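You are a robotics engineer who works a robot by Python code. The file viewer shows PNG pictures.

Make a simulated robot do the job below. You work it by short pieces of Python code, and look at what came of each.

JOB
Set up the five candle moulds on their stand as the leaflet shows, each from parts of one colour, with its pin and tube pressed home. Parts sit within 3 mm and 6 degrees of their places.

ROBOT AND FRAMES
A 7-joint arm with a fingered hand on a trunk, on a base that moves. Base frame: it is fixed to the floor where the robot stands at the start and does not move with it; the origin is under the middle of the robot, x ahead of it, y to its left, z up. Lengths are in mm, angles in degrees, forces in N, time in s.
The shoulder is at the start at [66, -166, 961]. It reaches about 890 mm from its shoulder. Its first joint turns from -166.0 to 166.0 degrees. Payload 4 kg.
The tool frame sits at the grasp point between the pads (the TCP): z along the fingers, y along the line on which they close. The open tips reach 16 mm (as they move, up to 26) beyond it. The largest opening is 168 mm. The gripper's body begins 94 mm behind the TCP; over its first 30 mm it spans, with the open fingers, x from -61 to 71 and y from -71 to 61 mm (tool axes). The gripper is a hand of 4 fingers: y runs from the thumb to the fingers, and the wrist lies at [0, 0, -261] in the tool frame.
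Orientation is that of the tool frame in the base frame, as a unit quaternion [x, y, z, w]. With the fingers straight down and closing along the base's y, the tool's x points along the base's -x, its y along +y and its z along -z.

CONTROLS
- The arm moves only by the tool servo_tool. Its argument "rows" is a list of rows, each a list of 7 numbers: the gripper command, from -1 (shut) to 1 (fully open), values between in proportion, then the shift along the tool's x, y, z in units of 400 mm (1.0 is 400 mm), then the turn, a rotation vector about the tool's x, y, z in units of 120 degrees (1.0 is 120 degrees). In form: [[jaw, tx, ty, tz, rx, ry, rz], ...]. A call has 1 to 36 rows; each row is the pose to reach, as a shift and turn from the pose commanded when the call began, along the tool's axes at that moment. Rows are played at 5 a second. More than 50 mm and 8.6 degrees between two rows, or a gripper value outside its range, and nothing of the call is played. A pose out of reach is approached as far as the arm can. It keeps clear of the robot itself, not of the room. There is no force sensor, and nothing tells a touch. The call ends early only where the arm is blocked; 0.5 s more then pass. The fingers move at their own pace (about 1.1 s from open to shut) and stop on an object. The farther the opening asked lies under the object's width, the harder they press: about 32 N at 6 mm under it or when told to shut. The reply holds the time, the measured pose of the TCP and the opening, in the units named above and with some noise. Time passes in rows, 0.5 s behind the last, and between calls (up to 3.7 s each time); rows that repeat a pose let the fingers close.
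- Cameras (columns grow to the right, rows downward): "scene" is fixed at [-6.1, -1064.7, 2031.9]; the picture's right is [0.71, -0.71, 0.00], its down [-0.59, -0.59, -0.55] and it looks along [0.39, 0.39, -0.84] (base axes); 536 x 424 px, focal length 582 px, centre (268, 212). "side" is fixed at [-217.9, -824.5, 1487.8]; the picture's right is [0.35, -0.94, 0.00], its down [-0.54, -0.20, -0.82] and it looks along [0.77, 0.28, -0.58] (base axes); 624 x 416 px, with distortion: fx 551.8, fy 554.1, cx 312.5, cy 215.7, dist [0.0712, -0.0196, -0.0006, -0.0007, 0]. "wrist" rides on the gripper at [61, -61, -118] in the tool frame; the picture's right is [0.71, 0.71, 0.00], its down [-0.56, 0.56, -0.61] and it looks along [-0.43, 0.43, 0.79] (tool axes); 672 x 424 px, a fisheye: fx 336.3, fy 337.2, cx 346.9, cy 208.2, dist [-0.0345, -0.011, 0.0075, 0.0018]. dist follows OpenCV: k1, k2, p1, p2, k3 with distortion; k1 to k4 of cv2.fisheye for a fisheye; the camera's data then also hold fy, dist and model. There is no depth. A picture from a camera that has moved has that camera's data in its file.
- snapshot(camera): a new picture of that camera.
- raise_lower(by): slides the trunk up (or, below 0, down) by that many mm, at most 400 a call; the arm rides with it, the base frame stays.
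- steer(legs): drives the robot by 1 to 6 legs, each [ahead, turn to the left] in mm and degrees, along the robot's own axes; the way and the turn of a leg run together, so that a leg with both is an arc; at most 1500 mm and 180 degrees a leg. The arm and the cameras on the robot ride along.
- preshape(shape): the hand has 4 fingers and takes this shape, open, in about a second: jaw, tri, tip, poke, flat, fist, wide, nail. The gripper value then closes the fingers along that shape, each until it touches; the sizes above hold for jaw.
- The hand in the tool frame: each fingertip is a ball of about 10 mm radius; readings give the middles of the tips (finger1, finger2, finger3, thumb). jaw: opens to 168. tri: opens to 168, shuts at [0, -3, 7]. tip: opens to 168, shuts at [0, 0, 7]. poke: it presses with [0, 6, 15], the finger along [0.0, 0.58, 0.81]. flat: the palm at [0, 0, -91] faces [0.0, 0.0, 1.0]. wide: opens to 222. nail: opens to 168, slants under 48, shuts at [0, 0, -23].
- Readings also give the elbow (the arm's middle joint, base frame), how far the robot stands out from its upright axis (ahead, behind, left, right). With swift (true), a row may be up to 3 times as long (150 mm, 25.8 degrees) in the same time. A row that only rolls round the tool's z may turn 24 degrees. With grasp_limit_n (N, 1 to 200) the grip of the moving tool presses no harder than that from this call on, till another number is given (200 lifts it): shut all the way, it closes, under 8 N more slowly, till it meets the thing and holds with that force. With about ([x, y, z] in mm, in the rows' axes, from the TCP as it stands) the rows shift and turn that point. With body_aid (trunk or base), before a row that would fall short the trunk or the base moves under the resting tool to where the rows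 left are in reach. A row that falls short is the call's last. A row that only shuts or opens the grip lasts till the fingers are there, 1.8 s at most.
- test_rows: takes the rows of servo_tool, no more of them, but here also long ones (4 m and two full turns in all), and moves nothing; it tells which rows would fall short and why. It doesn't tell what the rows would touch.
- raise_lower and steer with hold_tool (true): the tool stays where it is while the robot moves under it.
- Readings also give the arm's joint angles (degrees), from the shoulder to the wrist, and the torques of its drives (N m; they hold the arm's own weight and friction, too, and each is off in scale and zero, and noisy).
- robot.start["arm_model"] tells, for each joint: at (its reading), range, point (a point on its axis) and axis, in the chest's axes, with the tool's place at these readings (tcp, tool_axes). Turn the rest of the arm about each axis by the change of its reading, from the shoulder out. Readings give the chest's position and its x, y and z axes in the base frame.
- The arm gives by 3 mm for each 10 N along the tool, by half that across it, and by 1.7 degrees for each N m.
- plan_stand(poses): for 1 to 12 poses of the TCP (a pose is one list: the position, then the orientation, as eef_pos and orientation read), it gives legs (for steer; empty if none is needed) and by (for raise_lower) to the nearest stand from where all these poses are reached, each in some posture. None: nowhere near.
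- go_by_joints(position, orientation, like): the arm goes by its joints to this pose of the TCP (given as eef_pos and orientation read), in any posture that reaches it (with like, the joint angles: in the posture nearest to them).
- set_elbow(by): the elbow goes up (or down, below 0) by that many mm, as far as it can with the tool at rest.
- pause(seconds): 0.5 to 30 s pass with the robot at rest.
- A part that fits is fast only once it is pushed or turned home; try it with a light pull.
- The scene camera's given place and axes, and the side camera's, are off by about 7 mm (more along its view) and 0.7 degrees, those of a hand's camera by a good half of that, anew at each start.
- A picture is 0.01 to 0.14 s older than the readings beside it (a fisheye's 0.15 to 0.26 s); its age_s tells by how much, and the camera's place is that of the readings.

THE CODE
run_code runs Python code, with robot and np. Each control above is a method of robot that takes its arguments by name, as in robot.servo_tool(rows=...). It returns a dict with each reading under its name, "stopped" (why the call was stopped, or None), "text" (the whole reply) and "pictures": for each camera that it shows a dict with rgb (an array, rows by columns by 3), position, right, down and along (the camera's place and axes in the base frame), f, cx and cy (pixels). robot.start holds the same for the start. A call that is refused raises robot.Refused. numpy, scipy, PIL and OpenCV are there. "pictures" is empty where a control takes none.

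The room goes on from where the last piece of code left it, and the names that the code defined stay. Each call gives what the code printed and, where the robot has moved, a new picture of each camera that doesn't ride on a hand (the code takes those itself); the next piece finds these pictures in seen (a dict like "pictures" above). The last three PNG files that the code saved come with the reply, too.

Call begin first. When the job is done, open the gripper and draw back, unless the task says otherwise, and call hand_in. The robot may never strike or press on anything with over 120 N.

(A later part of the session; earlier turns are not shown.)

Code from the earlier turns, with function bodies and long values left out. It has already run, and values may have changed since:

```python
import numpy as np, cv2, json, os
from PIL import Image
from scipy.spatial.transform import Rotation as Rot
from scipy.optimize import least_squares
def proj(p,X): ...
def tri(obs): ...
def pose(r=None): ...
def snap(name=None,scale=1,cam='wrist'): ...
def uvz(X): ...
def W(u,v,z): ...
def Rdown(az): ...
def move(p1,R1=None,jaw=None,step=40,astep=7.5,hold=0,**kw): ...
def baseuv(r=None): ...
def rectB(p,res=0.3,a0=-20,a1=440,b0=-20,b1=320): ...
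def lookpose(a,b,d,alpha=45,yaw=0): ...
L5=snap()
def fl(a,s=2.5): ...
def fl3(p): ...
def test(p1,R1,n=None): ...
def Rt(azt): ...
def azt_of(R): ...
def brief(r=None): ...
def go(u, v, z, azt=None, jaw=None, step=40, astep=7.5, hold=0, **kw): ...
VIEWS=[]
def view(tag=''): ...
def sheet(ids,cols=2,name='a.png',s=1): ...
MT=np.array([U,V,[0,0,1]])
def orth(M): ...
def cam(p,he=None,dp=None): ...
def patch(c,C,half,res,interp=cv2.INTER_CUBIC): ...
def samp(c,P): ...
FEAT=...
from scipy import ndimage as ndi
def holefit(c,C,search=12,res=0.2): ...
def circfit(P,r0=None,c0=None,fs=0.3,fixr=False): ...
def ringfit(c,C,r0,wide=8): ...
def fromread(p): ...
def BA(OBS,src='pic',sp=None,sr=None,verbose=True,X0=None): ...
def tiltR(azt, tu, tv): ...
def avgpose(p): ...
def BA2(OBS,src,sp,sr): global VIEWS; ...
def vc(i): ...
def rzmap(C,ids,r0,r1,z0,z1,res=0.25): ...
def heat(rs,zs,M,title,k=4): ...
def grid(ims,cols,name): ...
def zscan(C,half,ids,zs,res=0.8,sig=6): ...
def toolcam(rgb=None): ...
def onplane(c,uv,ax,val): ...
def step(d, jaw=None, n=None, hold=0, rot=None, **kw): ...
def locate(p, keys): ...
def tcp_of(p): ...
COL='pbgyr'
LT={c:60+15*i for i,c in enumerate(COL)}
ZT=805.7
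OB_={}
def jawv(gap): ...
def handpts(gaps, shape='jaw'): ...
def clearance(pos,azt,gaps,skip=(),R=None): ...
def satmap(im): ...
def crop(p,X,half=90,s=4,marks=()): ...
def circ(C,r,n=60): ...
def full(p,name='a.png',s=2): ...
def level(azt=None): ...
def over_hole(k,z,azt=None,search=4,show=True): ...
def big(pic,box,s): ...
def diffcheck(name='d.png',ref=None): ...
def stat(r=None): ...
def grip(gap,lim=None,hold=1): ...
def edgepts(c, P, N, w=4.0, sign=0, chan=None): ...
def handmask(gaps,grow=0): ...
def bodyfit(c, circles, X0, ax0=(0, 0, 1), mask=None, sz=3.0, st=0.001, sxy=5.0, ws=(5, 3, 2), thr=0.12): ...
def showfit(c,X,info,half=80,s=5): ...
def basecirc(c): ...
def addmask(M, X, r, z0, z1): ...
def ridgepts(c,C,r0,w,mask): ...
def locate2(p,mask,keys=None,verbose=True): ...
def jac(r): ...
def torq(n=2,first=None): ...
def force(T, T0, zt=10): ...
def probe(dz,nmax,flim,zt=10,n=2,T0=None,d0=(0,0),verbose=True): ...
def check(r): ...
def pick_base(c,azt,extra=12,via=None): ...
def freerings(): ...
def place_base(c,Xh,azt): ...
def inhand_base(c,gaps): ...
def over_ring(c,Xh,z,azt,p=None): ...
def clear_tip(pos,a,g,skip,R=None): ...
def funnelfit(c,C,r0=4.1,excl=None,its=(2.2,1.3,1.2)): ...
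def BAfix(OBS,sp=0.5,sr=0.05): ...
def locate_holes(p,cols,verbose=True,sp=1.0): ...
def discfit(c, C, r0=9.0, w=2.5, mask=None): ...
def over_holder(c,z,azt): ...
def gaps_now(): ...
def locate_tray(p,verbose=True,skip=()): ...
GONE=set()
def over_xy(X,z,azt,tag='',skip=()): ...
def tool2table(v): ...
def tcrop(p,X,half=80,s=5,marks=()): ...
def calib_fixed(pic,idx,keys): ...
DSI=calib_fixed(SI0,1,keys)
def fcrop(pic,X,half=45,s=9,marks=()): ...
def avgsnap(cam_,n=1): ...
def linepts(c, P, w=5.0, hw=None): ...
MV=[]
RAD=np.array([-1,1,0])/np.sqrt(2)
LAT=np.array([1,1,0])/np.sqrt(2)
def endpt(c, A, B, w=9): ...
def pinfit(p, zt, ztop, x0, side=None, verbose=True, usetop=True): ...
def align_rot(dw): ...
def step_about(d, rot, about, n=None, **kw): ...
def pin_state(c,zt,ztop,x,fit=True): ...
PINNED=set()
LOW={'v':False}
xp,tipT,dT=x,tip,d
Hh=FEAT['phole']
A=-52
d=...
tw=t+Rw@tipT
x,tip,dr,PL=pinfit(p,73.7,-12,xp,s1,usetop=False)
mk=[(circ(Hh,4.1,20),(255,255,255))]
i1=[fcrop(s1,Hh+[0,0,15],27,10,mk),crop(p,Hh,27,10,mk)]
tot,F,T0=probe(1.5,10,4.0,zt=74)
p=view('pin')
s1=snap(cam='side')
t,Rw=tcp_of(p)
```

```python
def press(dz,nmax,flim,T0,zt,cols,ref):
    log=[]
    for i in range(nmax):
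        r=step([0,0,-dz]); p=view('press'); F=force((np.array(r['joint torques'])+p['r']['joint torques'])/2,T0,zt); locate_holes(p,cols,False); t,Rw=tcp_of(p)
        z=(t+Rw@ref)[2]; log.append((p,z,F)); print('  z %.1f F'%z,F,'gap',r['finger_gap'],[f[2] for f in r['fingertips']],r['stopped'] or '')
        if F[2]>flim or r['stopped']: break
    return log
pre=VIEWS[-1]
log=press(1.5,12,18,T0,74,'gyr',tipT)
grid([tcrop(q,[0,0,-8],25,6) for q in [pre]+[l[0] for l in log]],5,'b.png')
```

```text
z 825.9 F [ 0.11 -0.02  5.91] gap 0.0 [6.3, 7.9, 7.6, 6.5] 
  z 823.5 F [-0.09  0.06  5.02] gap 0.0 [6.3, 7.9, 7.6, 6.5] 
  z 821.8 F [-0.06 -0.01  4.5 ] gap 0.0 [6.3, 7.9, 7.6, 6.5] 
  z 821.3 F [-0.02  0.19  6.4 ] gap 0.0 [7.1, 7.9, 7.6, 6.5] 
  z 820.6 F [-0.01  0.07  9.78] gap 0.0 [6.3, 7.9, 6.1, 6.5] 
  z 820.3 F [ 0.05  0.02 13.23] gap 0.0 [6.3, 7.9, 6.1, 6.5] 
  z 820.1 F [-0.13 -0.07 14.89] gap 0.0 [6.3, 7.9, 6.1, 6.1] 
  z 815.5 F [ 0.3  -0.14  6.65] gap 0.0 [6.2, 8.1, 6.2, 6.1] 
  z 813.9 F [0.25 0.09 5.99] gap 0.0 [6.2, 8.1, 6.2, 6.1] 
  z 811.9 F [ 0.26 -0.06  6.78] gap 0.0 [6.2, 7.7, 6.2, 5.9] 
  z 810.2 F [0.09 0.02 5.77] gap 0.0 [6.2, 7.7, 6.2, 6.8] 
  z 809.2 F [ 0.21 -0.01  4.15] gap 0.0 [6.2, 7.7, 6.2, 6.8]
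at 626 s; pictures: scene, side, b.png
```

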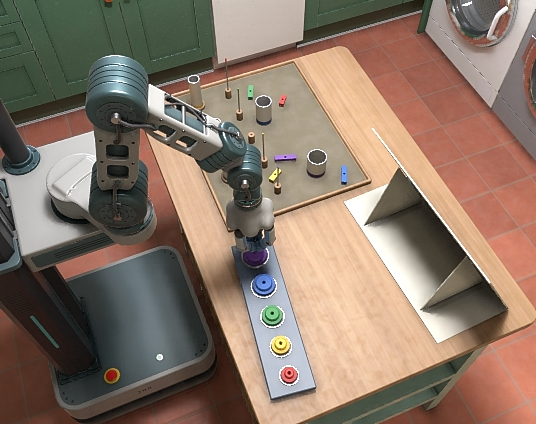

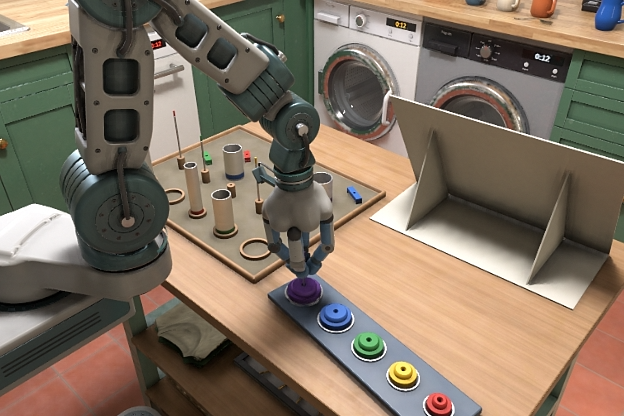

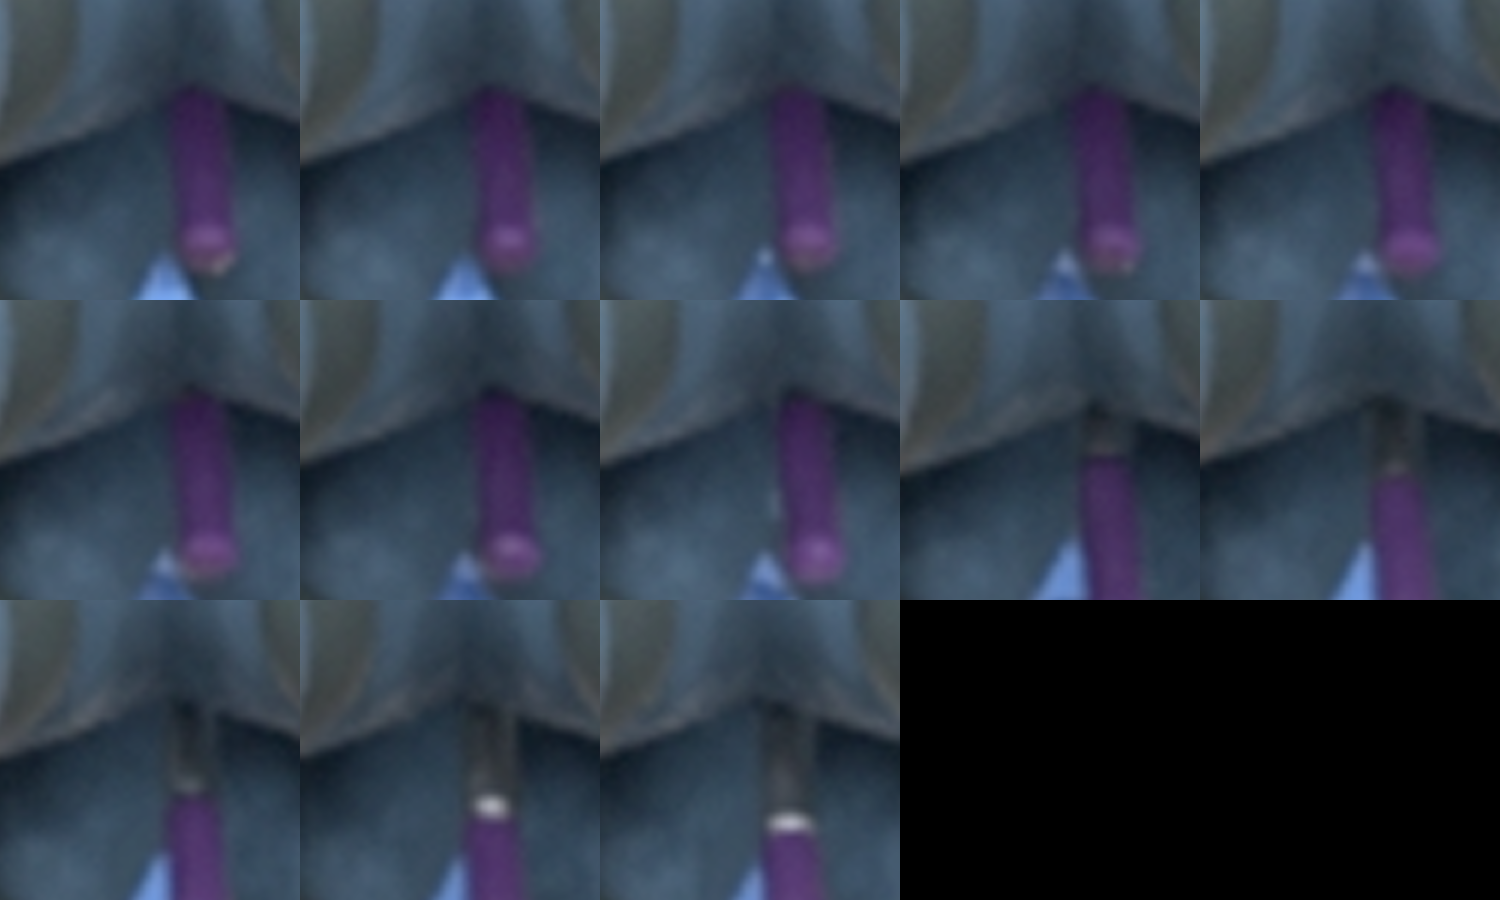

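```python
step([0,0,1.5]); grip(0,32,hold=2); pre=view(); locate_holes(pre,'gyr'); t,Rw=tcp_of(pre); print((t+Rw@tipT)[2],force(torq(2),T0,74))
log=press(1.5,8,22,T0,74,'gyr',tipT)
grid([tcrop(q,[0,0,-16],25,6) for q in [pre]+[l[0] for l in log]],5,'b.png')
F=log[-1][2]; step([0,0,0.3*F[2]+0.5]); print(force(torq(2),T0,74))
```

```text
z 882.2 gap 0.0 tips [[6.9, -0.1, 4.8], [-0.3, 10.4, 8.1], [-7.0, 0.0, 6.8], [0.6, -6.3, 5.8]] tq [-7.22, -5.29, 0.16, 0.0] 
  holes ['g', 'y', 'r'] dp [ 0.08 -0.79  0.53] res px [ 0.   0.2 -0.   0.2  0.  -0.5]
808.9517945005205 [ 0.18 -0.13 -1.45]
  z 807.4 F [ 0.09 -0.25  0.51] gap 0.0 [4.8, 8.1, 6.2, 6.2] 
  z 805.8 F [ 0.27 -0.39  0.99] gap 0.0 [6.0, 7.1, 6.2, 6.2] 
  z 805.3 F [ 0.29 -0.5   1.11] gap 0.0 [6.0, 6.7, 5.6, 6.2] 
  z 802.5 F [ 0.31 -0.28  0.99] gap 0.0 [3.6, 8.4, 5.6, 6.2] 
  z 801.0 F [ 0.73 -0.28 -0.23] gap 0.0 [3.5, 8.4, 6.4, 6.2] 
  z 799.3 F [ 0.38 -0.28  1.32] gap 0.0 [3.5, 6.7, 7.5, 4.7] 
  z 797.8 F [ 0.34 -0.45  0.84] gap 0.0 [3.1, 6.7, 7.5, 4.7] 
  z 797.0 F [ 0.25 -1.08  2.11] gap 0.0 [3.1, 6.7, 7.5, 4.7] 
[ 0.26 -0.57 -2.21]
at 642 s; pictures: scene, side, b.png
```

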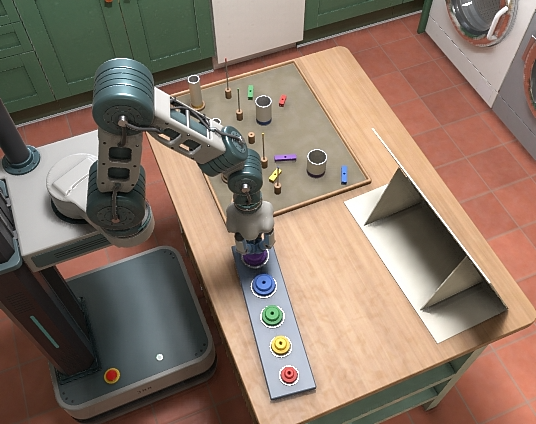

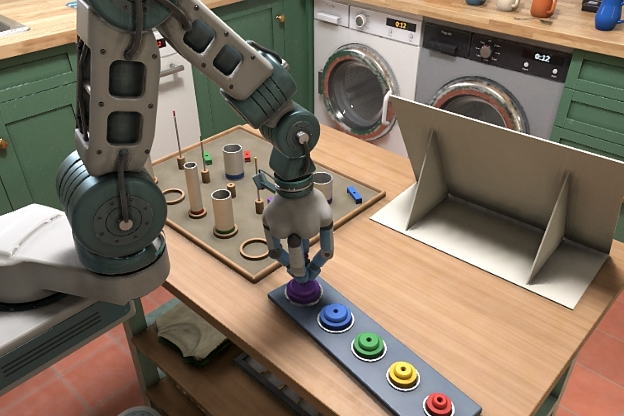

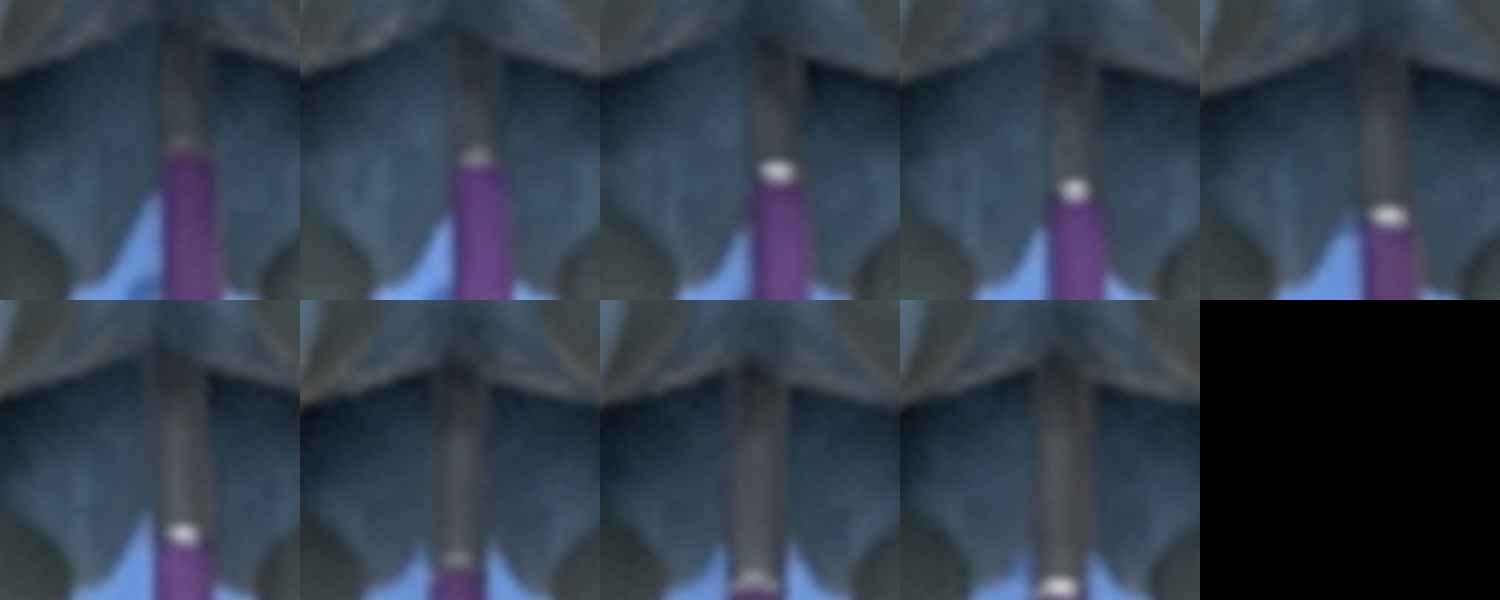

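```python
grip(30); step([0,0,60],n=3); PINNED.add('p')
PV=[]
for (u,v,z,a) in [(640,-345,935,-52),(645,-345,935,38),(638,-350,935,-140)]:
    check(go(u,v,z,a,jaw=jawv(120))); p=view('pinchk'); locate_holes(p,'bgyr'); PV.append(p)
Hh=FEAT['phole']
ax=np.array([Hh+[0,0,z] for z in np.arange(0,71,10)])
grid([crop(p,Hh+[0,0,45],60,5,[(ax,(255,255,0)),(circ(Hh,4.1,20),(255,255,255)),(circ(Hh-[0,0,8],29,60),(255,255,255))]) for p in PV],3,'b.png')
im=rectB(L5,0.05,122,162,50,110); Image.fromarray(im).save('a.png')
```

```text
z 870.6 gap 30.1 tips [[24.9, 0.4, 6.9], [-0.1, 24.8, 6.5], [-25.1, 0.0, 6.9], [-0.3, -23.7, 7.1]] tq [-7.82, -5.17, 0.17, 0.04] 
  holes ['b', 'g', 'y', 'r'] dp [ 0.74 -0.42  0.35] res px [ 0.  -0.   0.   0.1  0.   0.1  0.  -0.1]
  holes ['r'] dp [-0.29 -0.39  0.5 ] res px [-0.1  0. ]
  holes ['r'] dp [-0.06 -0.22  0.33] res px [0. 0.]
at 655 s; pictures: scene, side, b.png, a.png
```

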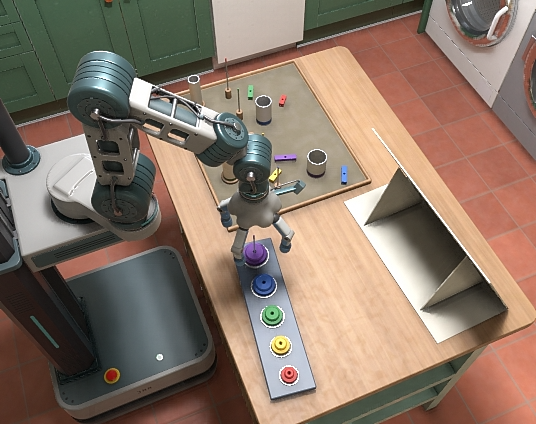

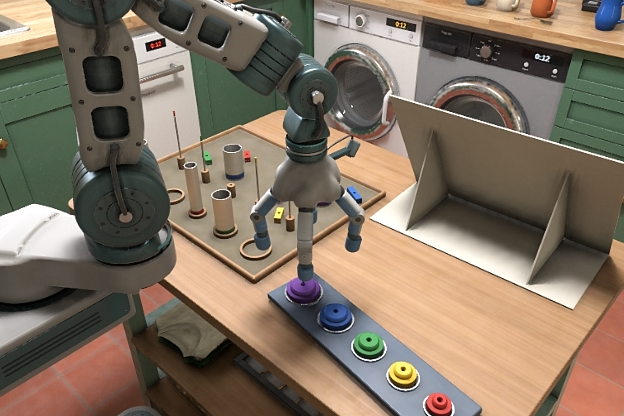

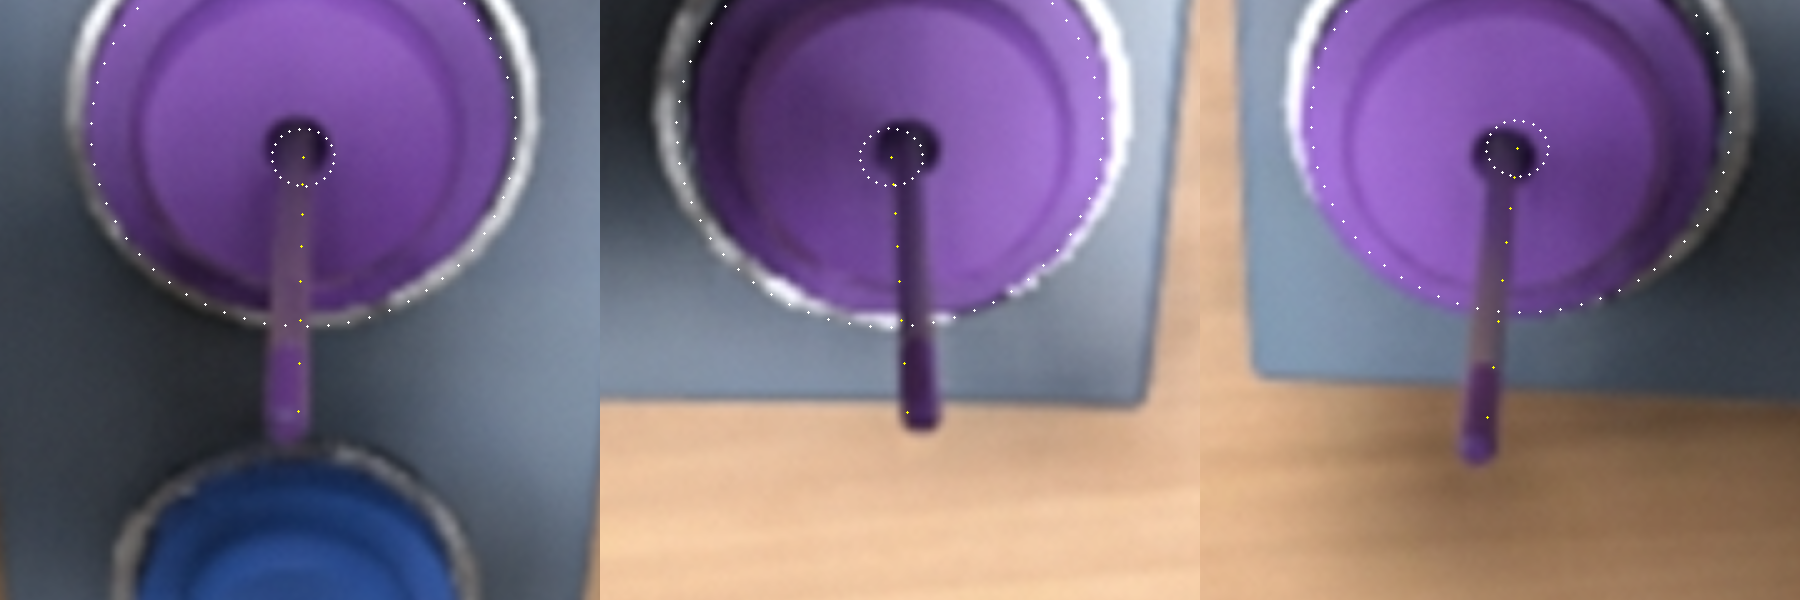

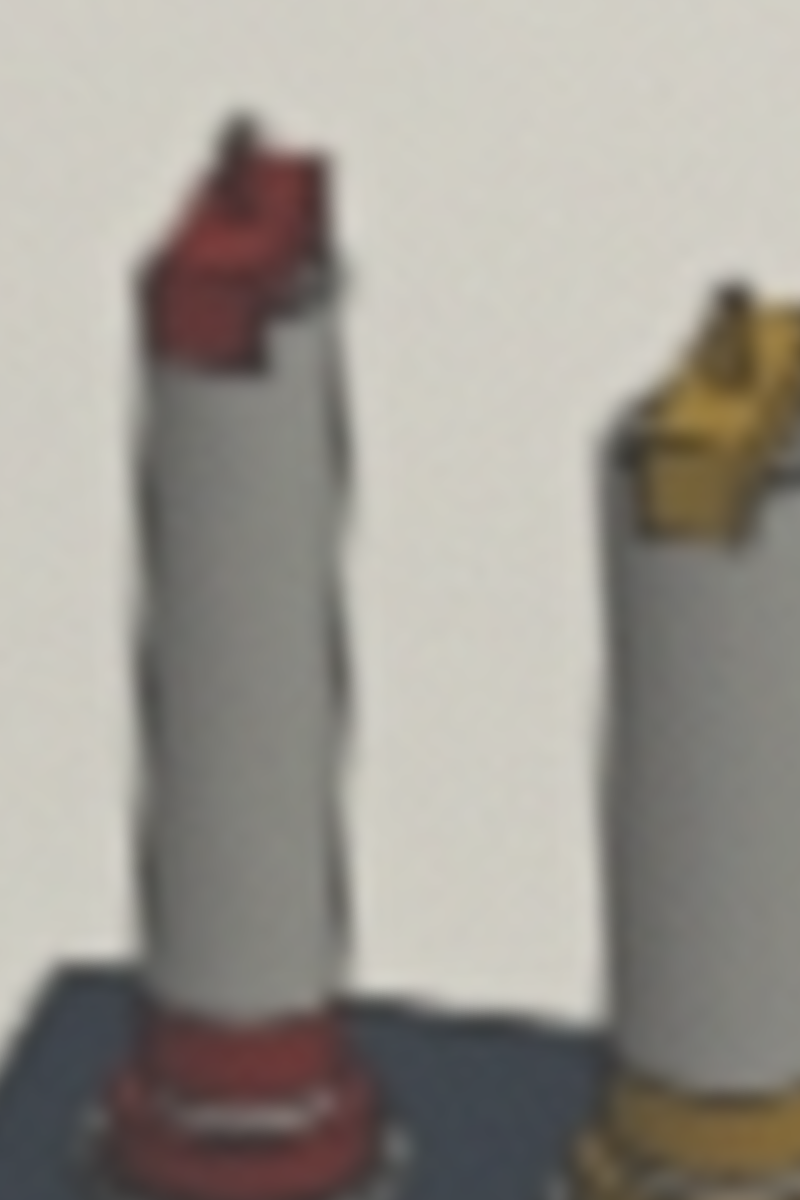

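```python
def uncrop(p,X,half,s,xy): return proj(vc(p),X)[0]+(np.array(xy)-half*s)/s
C0=Hh+[0,0,45]
Xh_,e=tri([(vc(p),uncrop(p,C0,60,5,xy)) for p,xy in zip(PV,[(298,146),(307,148),(303,154)])]); print('hole',Xh_,Xh_-FEAT['stand1'],e)
Xt_,e=tri([(vc(p),uncrop(p,C0,60,5,xy)) for p,xy in zip(PV,[(287,423),(321,415),(277,447)])]); print('top',Xt_,Xt_-Xh_,e)
ob=[]
for p in PV:
    X,rr,qq=funnelfit(vc(p),[Xh_[0],Xh_[1],836.8]); print(X,rr,qq); ob.append((vc(p),proj(vc(p),X)[0]))
print(tri(ob)); FEAT['phole'][:2]=tri(ob)[0][:2]
```

```text
hole [ 638.72 -336.98  836.68] [-0.64  1.35 16.54] [[-0.5, -0.4], [-0.4, 0.5], [0.0, -0.1]]
top [ 638.29 -337.88  910.29] [-0.43 -0.9  73.62] [[-0.5, -0.5], [-0.6, 0.6], [-0.2, -0.0]]
[ 638.79 -337.4   836.8 ] 4.231003569204485 0.8958333333333334
[ 638.62 -336.77  836.8 ] 4.231422048519824 0.9166666666666666
[ 638.28 -336.96  836.8 ] 4.257561046274991 0.9166666666666666
(array([ 638.6 , -336.98,  837.43]), [[-0.4, -0.2], [-0.3, 0.3], [-0.1, -0.1]])
at 655 s; pictures: none, as the robot has not moved
```

```python
OB_['ppinS']=(*FEAT['phole'][:2],2,911)
def pinfit2(obs,zt0,x0,verbose=True):
    # obs: list of (wrist view, side picture); unknown lat/rad at tip and grip, tip z
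    y=np.r_[x0,zt0,0,0]
    def P(y,zs):
        zs=np.array(zs,float)[:,None]; s=(zs-7)/(y[4]-7); return (y[2]*LAT+y[3]*RAD)*(1-s)+(y[0]*LAT+y[1]*RAD)*s+zs*[0,0,1]
    for it in range(4):
        L=[];En=[]; zt=y[4]
        for p,side in obs:
            tc=toolcam(p['rgb']); t,Rw=tcp_of(p); zl=np.linspace(52,zt-5,10)
            E,n,pk,wid,df=linepts(tc,P(y,zl),8); ok=(pk>25)&(df<0.6*pk)&(abs(wid-3.7*336/np.hypot(84,112+zl))<2); L.append((tc,zl[ok],E[ok],n,0.3,None))
            Et,tg,gt=endpt(tc,P(y,[zt-10])[0]-1.7*RAD,P(y,[zt])[0]-1.7*RAD)
            if gt>15 and ok.sum()>4: En.append((tc,Et,tg,0.35,None,-1.7*RAD))
            cs=cam(side,None,DSI); zs=np.linspace(34,zt-5,14); E,n,pk,wid,df=linepts(cs,t+P(y,zs)@Rw.T,5.5); ok=(pk>50)&(df<0.4*pk)&(wid<4); L.append((cs,zs[ok],E[ok],n,0.12,(t,Rw)))
            o=cs['position']-t; o[2]=0; o=Rw.T@(o/np.linalg.norm(o))*1.0
            Et,tg,gt=endpt(cs,t+Rw@(P(y,[zt-10])[0]+o),t+Rw@(P(y,[zt])[0]+o),5)
            if gt>15: En.append((cs,Et,tg,0.35,(t,Rw),o))
        def f(y):
            e=[]
            for c,zs,E,n,sd,w in L:
                if len(zs): Q=P(y,zs); e.append(((proj(c,w[0]+Q@w[1].T if w else Q)-E)@n-(y[5] if w else 0))/sd)
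            for c,E,tg,sd,w,o in En:
                Q=P(y,[y[4]])[0]+o; e.append([((proj(c,w[0]+w[1]@Q if w else Q)[0]-E)@tg-(y[6] if w else 0))/sd])
            e.append([y[5]/0.35,y[6]/0.3,(y[2]-x0[2])/2,(y[3]-x0[3])/2,(y[0]-x0[0])/6,(y[1]-x0[1])/6,(y[4]-zt0)/3]); return np.concatenate(e)
        y=least_squares(f,y,loss='soft_l1',f_scale=1.5).x
    tip=P(y,[y[4]])[0]; d=tip-P(y,[7])[0]; d/=np.linalg.norm(d)
    if verbose: print('  pin tip lat/rad/z',y[[0,1,4]],'grip',y[2:4],'lean',np.degrees([d@LAT,d@RAD]),'n',[len(l[1]) for l in L],'ends',len(En),'bias',y[5:],'max res %.1f'%abs(f(y)).max())
    return y,tip,d,P(y,np.linspace(10,y[4],15))
print('purple check'); pinfit2([(MV[2][0],MV[2][1])],75,[0,0,2,1.5]); pinfit2([(MV[1][0],MV[1][1]),(MV[2][0],MV[2][1])],75,[0,0,2,1.5])
def pick_pin(c,zg,A=-45):
    H=FEAT[c+'holder']; sk=[c+'holder']
    print('clear',clearance([H[0],H[1],zg],A,(36,36),[c+'pin',c+'holder']))
    t=uvz(pose()[0]); check(go(t[0],t[1],1010,jaw=jawv(36))); check(go(H[0],H[1],1010,A)); top=ZT+LT[c]+30
    check(step([0,0,top+25-1010],n=3))
    p,d,rot=over_xy(H,(top+zg)/2+5,A,skip=sk); check(step(d,rot=rot,n=3))
    p,d,rot=over_xy(H,zg,A,skip=sk); a0=crop(p,[H[0],H[1],870],110,3,[(circ(H,9),(255,255,255)),(circ(FEAT[c+'pin'],2,12),(255,255,0))])
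    if np.hypot(*d[:2])>3: raise RuntimeError('off')
    check(step(d,rot=rot,n=3)); p,d,rot=over_xy(H,zg,A,skip=sk)
    if np.hypot(*d[:2])>0.6: step([d[0],d[1],0])
    grip(20); T0=torq(3); grip(0,15,hold=2); print(force(torq(2),T0))
    step(tool2table([0.2,-2.3,0])); print(force(torq(2),T0)); p=view(); a1=crop(p,[H[0],H[1],870],110,3,[(circ(H,9),(255,255,255))])
    for dz in (5,10,10,12):
        step([0,0,dz]); F=force(torq(2),T0); print(F)
        if np.linalg.norm(F)>3: raise RuntimeError('pin sticks')
    step([0,0,25],n=2); p=view('pin held'); a2=tcrop(p,[0,0,15],110,3); grid([a0,a1,a2],3,'a.png')
    GONE.add(c+'pin'); OB_.pop(c+'pin',None)
def measure_pin(zg):
    zt0=zg-806-3.5
    t=uvz(pose()[0]); check(step([0,0,1070-t[2]],n=4)); check(go(735,-480,1070,60)); check(go(735,-480,zt0+850,128))
    robot.pause(seconds=8); out=None; x0=[0.5,-1.5,2.2,1.5]
    for i in range(5):
        p=view('pinmeas'); s1=snap(cam='side'); y,tip,d,PL=pinfit2([(p,s1)],zt0,x0)
        if out is not None and np.linalg.norm(y[:2]-out[:2])<0.25: break
        out=y; robot.pause(seconds=5)
    t,Rw=tcp_of(p); grid([fcrop(s1,t+Rw@PL[9],30,9,[(t+PL@Rw.T,(255,255,0))]),tcrop(p,[0,0,60],30,9,[(PL,(255,255,0))])],2,'b.png')
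    return tip,d
pick_pin('b',885); tipT,dT=measure_pin(885)
```

```text
purple check
  pin tip lat/rad/z [ 0.55 -2.19 74.11] grip [2.42 1.47] lean [-1.6  -3.12] n [10, 14] ends 2 bias [0.03 0.02] max res 0.5
  pin tip lat/rad/z [ 0.38 -2.04 74.3 ] grip [2.62 1.25] lean [-1.9  -2.79] n [10, 14, 10, 14] ends 4 bias [0.03 0.08] max res 0.8
clear (45.3, 'ypin')
  tray ['bbar', 'ybar'] dp [-0.07  0.16 -0.6 ] max res px 0.3
 view 154 tcp [ 767.29 -177.08  937.09] need [ -2.22  -1.79 -34.24] rot [0.23 0.11 0.3 ]
  tray ['bbar', 'ybar'] dp [-0.38  0.69 -0.46] max res px 0.2
 view 155 tcp [ 764.89 -179.54  902.31] need [  0.17   0.67 -17.31] rot [-0.29  0.04 -0.21]
  tray ['ybar'] dp [-0.1   1.02 -0.13] max res px 0.2
 view 156 tcp [ 764.74 -178.34  884.93] need [ 0.32 -0.53  0.07] rot [ 0.31 -0.13 -0.22]
  z 885.2 gap 21.1 tips [[19.6, -0.2, 5.9], [-0.2, 19.1, 5.7], [-19.7, 0.1, 7.2], [0.1, -19.0, 6.5]] tq [-10.53, -5.53, 0.06, 0.12] 
  z 885.1 gap 0.0 tips [[7.7, 0.4, 7.0], [-0.4, 7.9, 7.4], [-8.1, -0.3, 6.5], [-0.2, -9.4, 5.6]] tq [-10.58, -5.46, 0.03, 0.13] 
[ 0.22 -0.01  0.09]
[ 0.41 -0.67  0.12]
[ 0.56 -0.29 -1.04]
[ 0.4  -0.42 -0.56]
[ 0.35 -0.25  0.5 ]
[-0.01 -0.06 -0.8 ]
  pin tip lat/rad/z [-2.57 -0.64 76.09] grip [0.28 0.21] lean [-2.37 -0.7 ] n [10, 14] ends 2 bias [0.03 0.  ] max res 1.0
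  pin tip lat/rad/z [-2.99 -0.96 76.08] grip [0.34 0.01] lean [-2.76 -0.8 ] n [10, 14] ends 2 bias [-0.03  0.04] max res 0.9
  pin tip lat/rad/z [-2.84 -0.8  75.84] grip [0.28 0.2 ] lean [-2.59 -0.84] n [10, 14] ends 2 bias [ 0.07 -0.01] max res 1.0
at 704 s; pictures: scene, side, a.png, b.png
```

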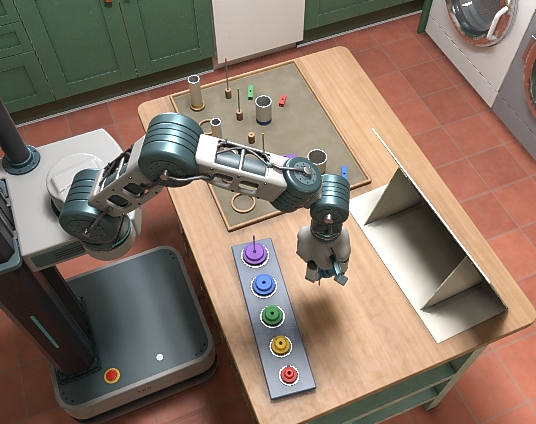

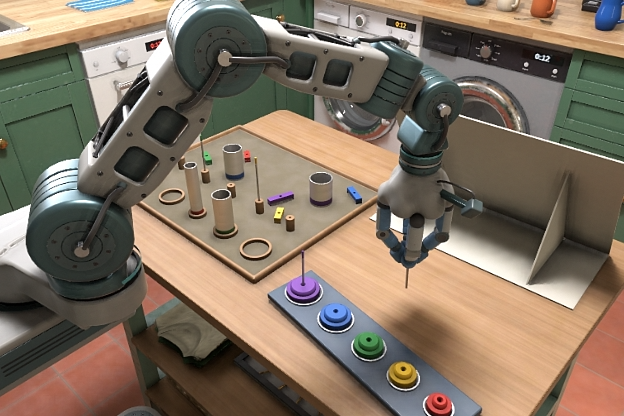

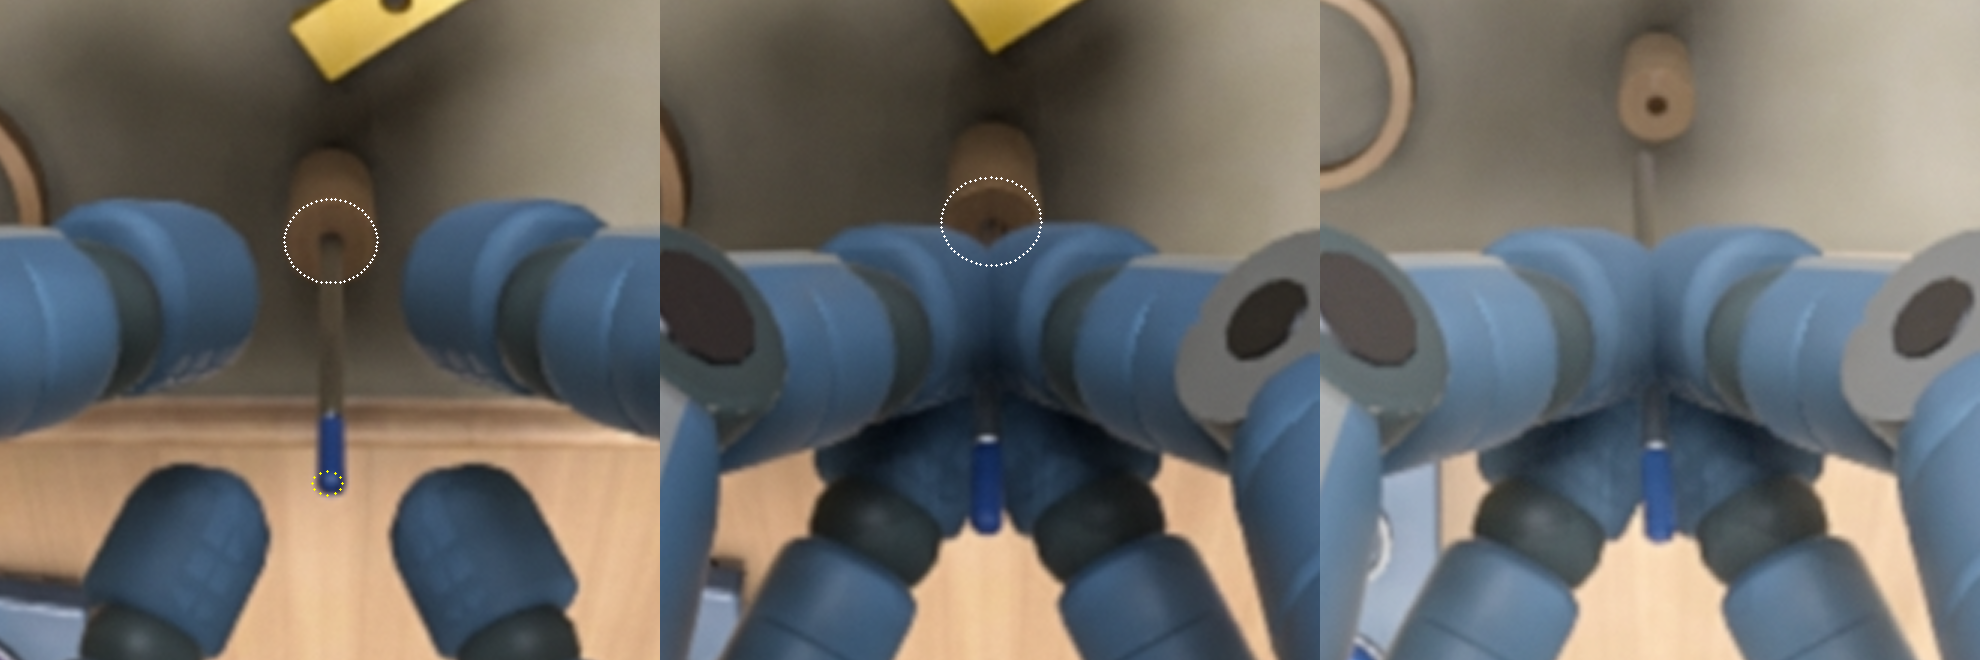

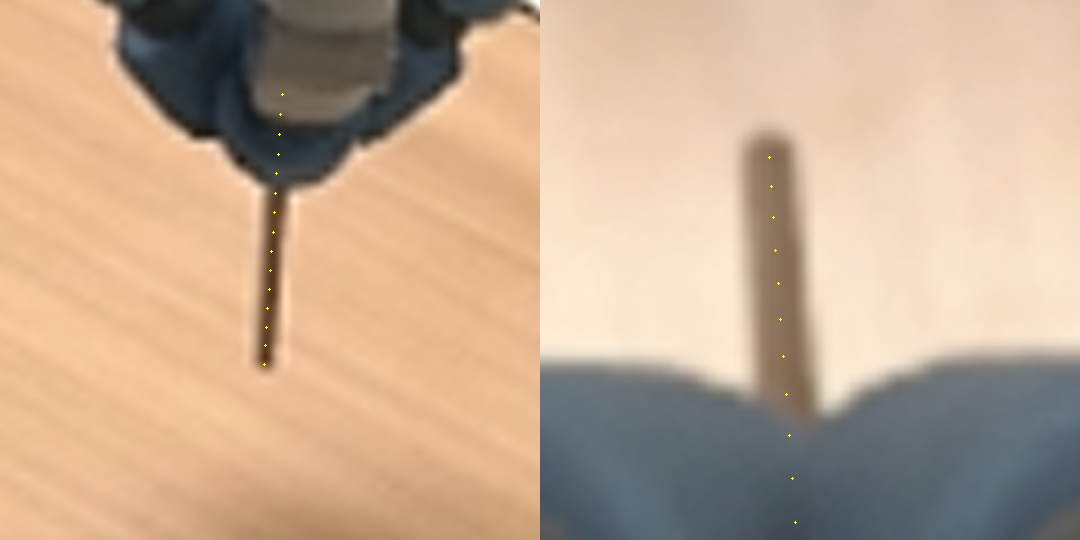

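```python
def aim_pin(c,tipT,dT,A=-52):
    Hh=FEAT[c+'hole']; zc=tipT[2]+870
    check(go(735,-480,zc,38)); check(go(720,Hh[1],zc,A)); check(go(Hh[0],Hh[1],zc,A))
    free=[k for k in COL if k not in PINNED]
    for zt_ in (857,846,841):
        p=view('pin'); locate_holes(p,free if zt_>842 else [k for k in free if k!=c]); t,Rw=tcp_of(p); tw=t+Rw@tipT; rot=align_rot(Rw@dT); d=np.array([Hh[0],Hh[1],zt_])-tw; print(tw,d,rot)
        if zt_==841: d[:2]=last*0; rot*=0
        if np.hypot(*d[:2])>8: raise RuntimeError('off')
        check(step_about(d,rot,tipT,n=3)); last=d[:2]
    return look_pin(c,tipT,dT)
def look_pin(c,tipT,dT):
    Hh=FEAT[c+'hole']; free=[k for k in COL if k not in PINNED]
    p=view('pin'); s1=snap(cam='side'); locate_holes(p,[k for k in free if k!=c]); t,Rw=tcp_of(p); tw=t+Rw@tipT; print('tip - hole',tw-Hh,'lean',np.degrees(Rw@dT)[:2])
    PL=np.array([t+Rw@(tipT-dT*s) for s in np.arange(0,40,4)]); VL=np.array([Hh+[0,0,s] for s in np.arange(0,44,4)])
    mk=[(PL,(255,255,0)),(circ(tw,2,14),(255,255,0)),(circ(Hh,4.1,24),(255,255,255))]
    q=dict(p); q['rgb']=(255*(p['rgb']/255.)**0.65).astype(np.uint8)
    grid([fcrop(s1,Hh+[0,0,12],24,16,mk),crop(q,Hh,24,16,mk)],2,'b.png'); return p
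p=aim_pin('b',tipT,dT)
```

```text
holes ['b', 'r'] dp [ 0.25 -0.63  0.51] res px [-0.1  0.   0.1  0.1]
[ 626.25 -420.09  870.19] [  2.15  -0.87 -13.19] [-1.   -2.64 -0.  ]
  holes ['b', 'r'] dp [-0.48  0.06  0.03] res px [-0. -0. -0.  0.]
[ 628.46 -421.06  857.29] [ -0.06   0.1  -11.29] [0.11 0.03 0.  ]
  holes ['y', 'r'] dp [ 0.45 -0.04 -0.1 ] res px [ 0.1  0.  -0.1 -0.1]
[ 627.34 -421.64  845.99] [ 1.06  0.67 -4.99] [0.16 0.05 0.  ]
  holes ['y', 'r'] dp [ 0.7  -0.35  0.27] res px [-0.   0.1  0.1 -0. ]
tip - hole [-0.89 -0.89  3.96] lean [ 0.03 -0.19]
at 716 s; pictures: scene, side, b.png
```

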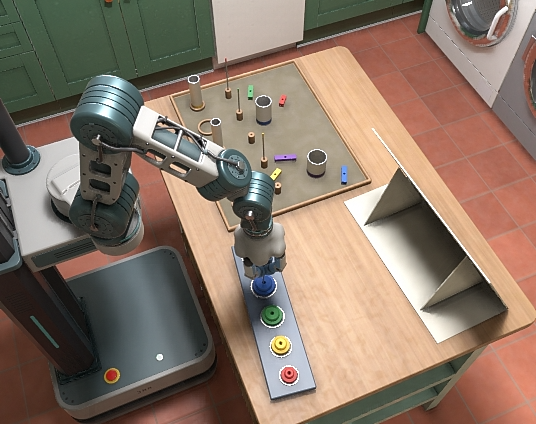

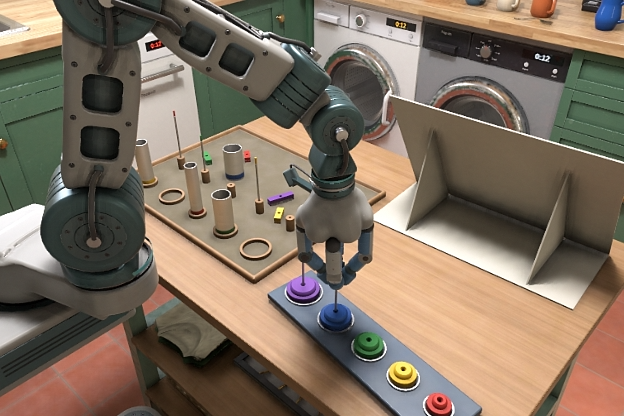

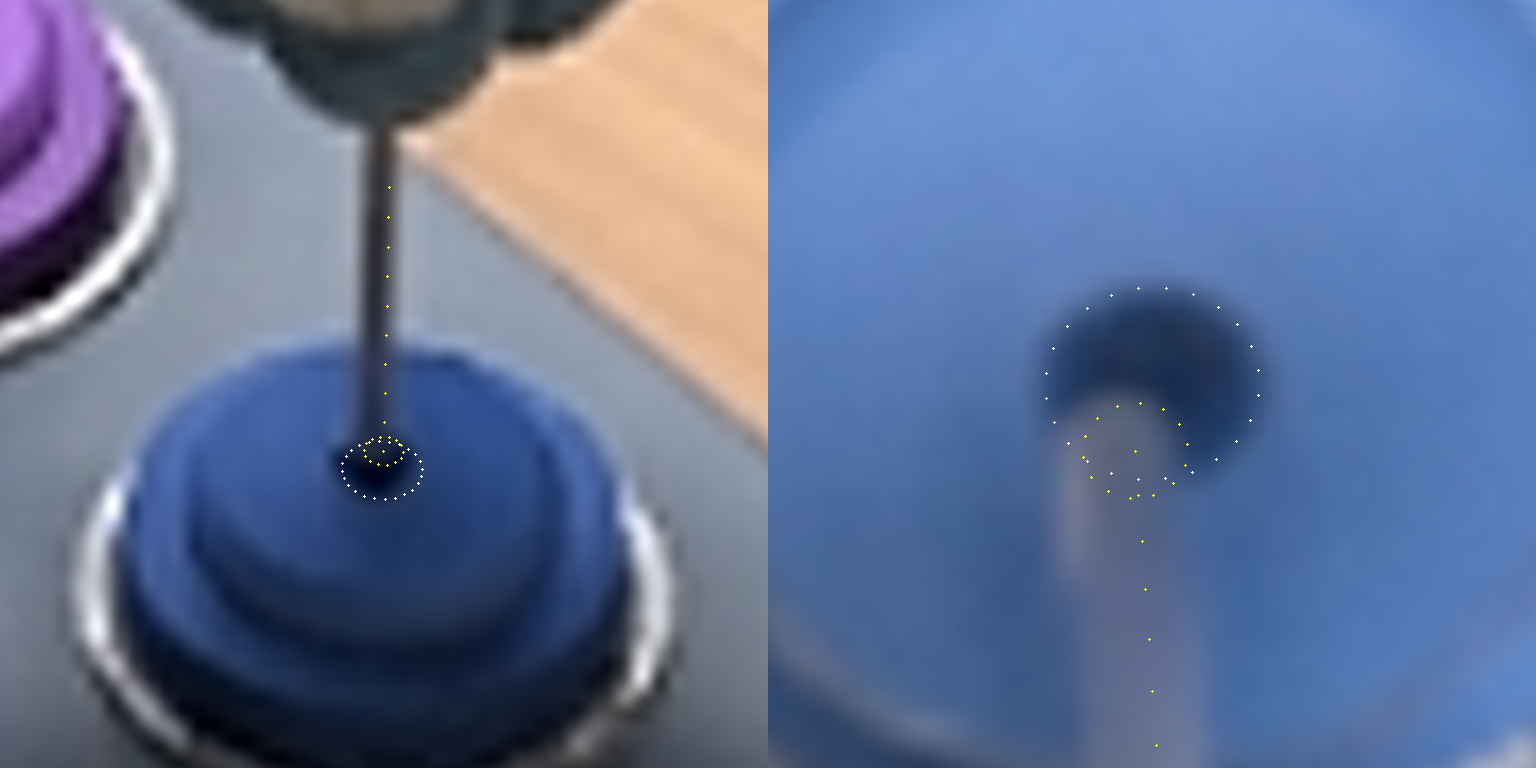

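```python
def insert_pin(c,tipT,dxy,flim=11.5):
    Hh=FEAT[c+'hole']; cols=[k for k in COL if k not in PINNED and k!=c]
    step([dxy[0],dxy[1],-1.5]); T0=torq(4); log=[]
    for i in range(22):
        r=step([0,0,-1.5]); p=view('press'); F=force((np.array(r['joint torques'])+p['r']['joint torques'])/2,T0,tipT[2])
        if cols: locate_holes(p,cols,False)
        t,Rw=tcp_of(p); z=(t+Rw@tipT)[2]; log.append((p,z,F)); print('  z %.1f F'%z,F,r['stopped'] or '')
        if r['stopped'] or F[2]>flim or z<819 or (z>831 and F[2]>4): break
    q=[log[0][0],log[len(log)//2][0],log[-1][0]]
    grid([tcrop(x,[0,0,0],100,3) for x in q],3,'b.png')
    return log,T0
def release_pin(c,F):
    step([0,0,0.3*F[2]]); grip(0,3,hold=0); grip(34); top=820.5+LT[c]+30; t=uvz(pose()[0]); check(step([0,0,top+28-t[2]],n=4)); PINNED.add(c)
    OB_[c+'pinS']=(*FEAT[c+'hole'][:2],2,top+1)
    p=view('pinchk'); Hh=FEAT[c+'hole']; ax=np.array([Hh+[0,0,z] for z in np.linspace(0,top-836.8,8)])
    Image.fromarray(crop(p,Hh+[0,0,45],80,5,[(ax,(255,255,0)),(circ(Hh,4.1,20),(255,255,255))])).save('a.png')
log,T0=insert_pin('b',tipT,(1.4,0.4))
```

```text
z 837.5 F [-0.03  0.05  0.21] 
  z 836.3 F [0.04 0.02 0.04] 
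  z 834.1 F [ 0.01  0.03 -0.15] 
  z 833.5 F [-0.06 -0.1  -0.14] 
  z 831.4 F [-0.   -0.12 -0.54] 
  z 830.3 F [ 0.02 -0.14 -0.2 ] 
  z 828.9 F [ 0.08 -0.1  -0.7 ] 
  z 826.8 F [-0.03 -0.12 -0.88] 
  z 825.7 F [ 0.01 -0.09 -0.96] 
  z 824.1 F [ 0.05 -0.08 -0.38] 
  z 822.2 F [-0.12 -0.21 -0.11] 
  z 821.0 F [-0.01 -0.21 -0.95] 
  z 820.6 F [-0.85 -0.54  3.93] 
  z 820.8 F [-1.18 -1.09  6.77] 
  z 820.4 F [-1.43 -1.37  9.51] 
  z 820.3 F [-1.54 -1.41 11.62]
at 739 s; pictures: scene, side, b.png
```

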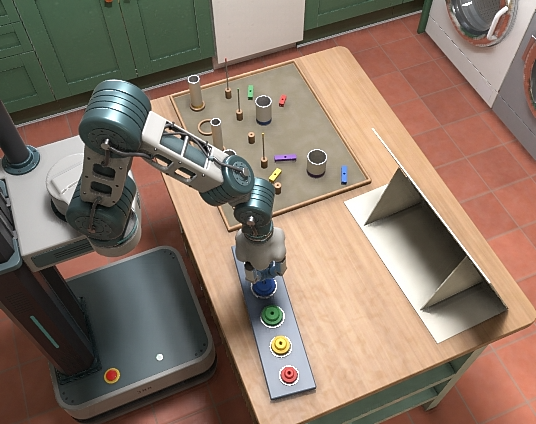

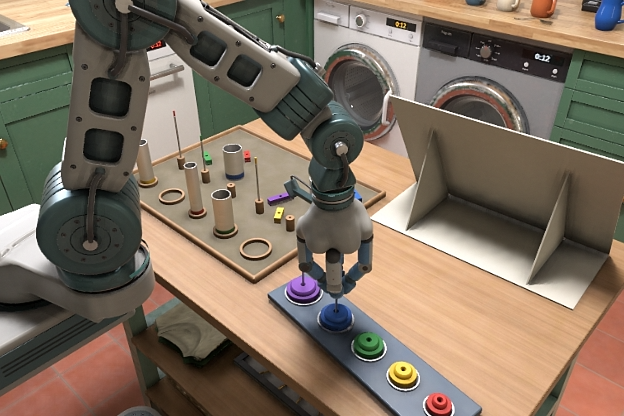

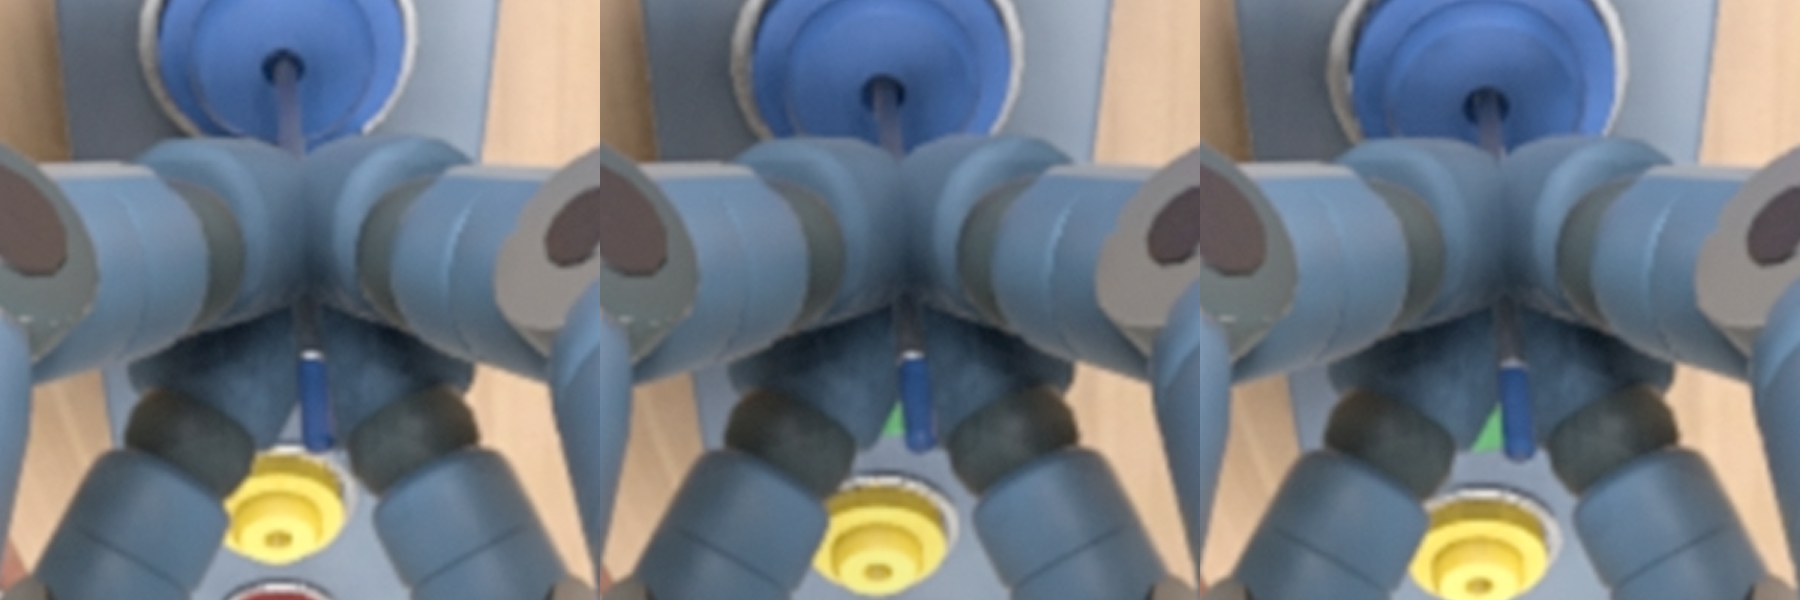

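```python
def pull_test(c,F,T0,tipT,up=3.0):
    cols=[k for k in COL if k not in PINNED and k!=c]; out=[]
    for dz in (0.3*F[2]+0.3,up):
        step([0,0,dz]); p=view('pull'); Fq=force(torq(2),T0,tipT[2])
        if cols: locate_holes(p,cols,False)
        t,Rw=tcp_of(p); tc=toolcam(p['rgb']); X,rr,qq=funnelfit_tool(p,tipT); print('  tip z %.1f'%(t+Rw@tipT)[2],'F',Fq,'hole in tool',X,'q',qq); out.append(p)
    grid([tcrop(x,[0,0,tipT[2]-10],70,5) for x in out],2,'b.png'); return out
def funnelfit_tool(p,tipT):
    # in a mirrored tool frame so that the plane is z=const
    return funnelfit(toolcam(p['rgb']),[tipT[0],tipT[1],tipT[2]-16])
out=pull_test('b',log[-1][2],T0,tipT)
```

```text
tip z 821.1 F [-1.05 -1.22  5.09] hole in tool [-1.78 -2.29 59.84] q 0.8958333333333334
  tip z 822.3 F [ 0.06 -0.28 -0.46] hole in tool [-1.75 -2.47 59.84] q 0.9583333333333334
at 742 s; pictures: scene, side, b.png
```

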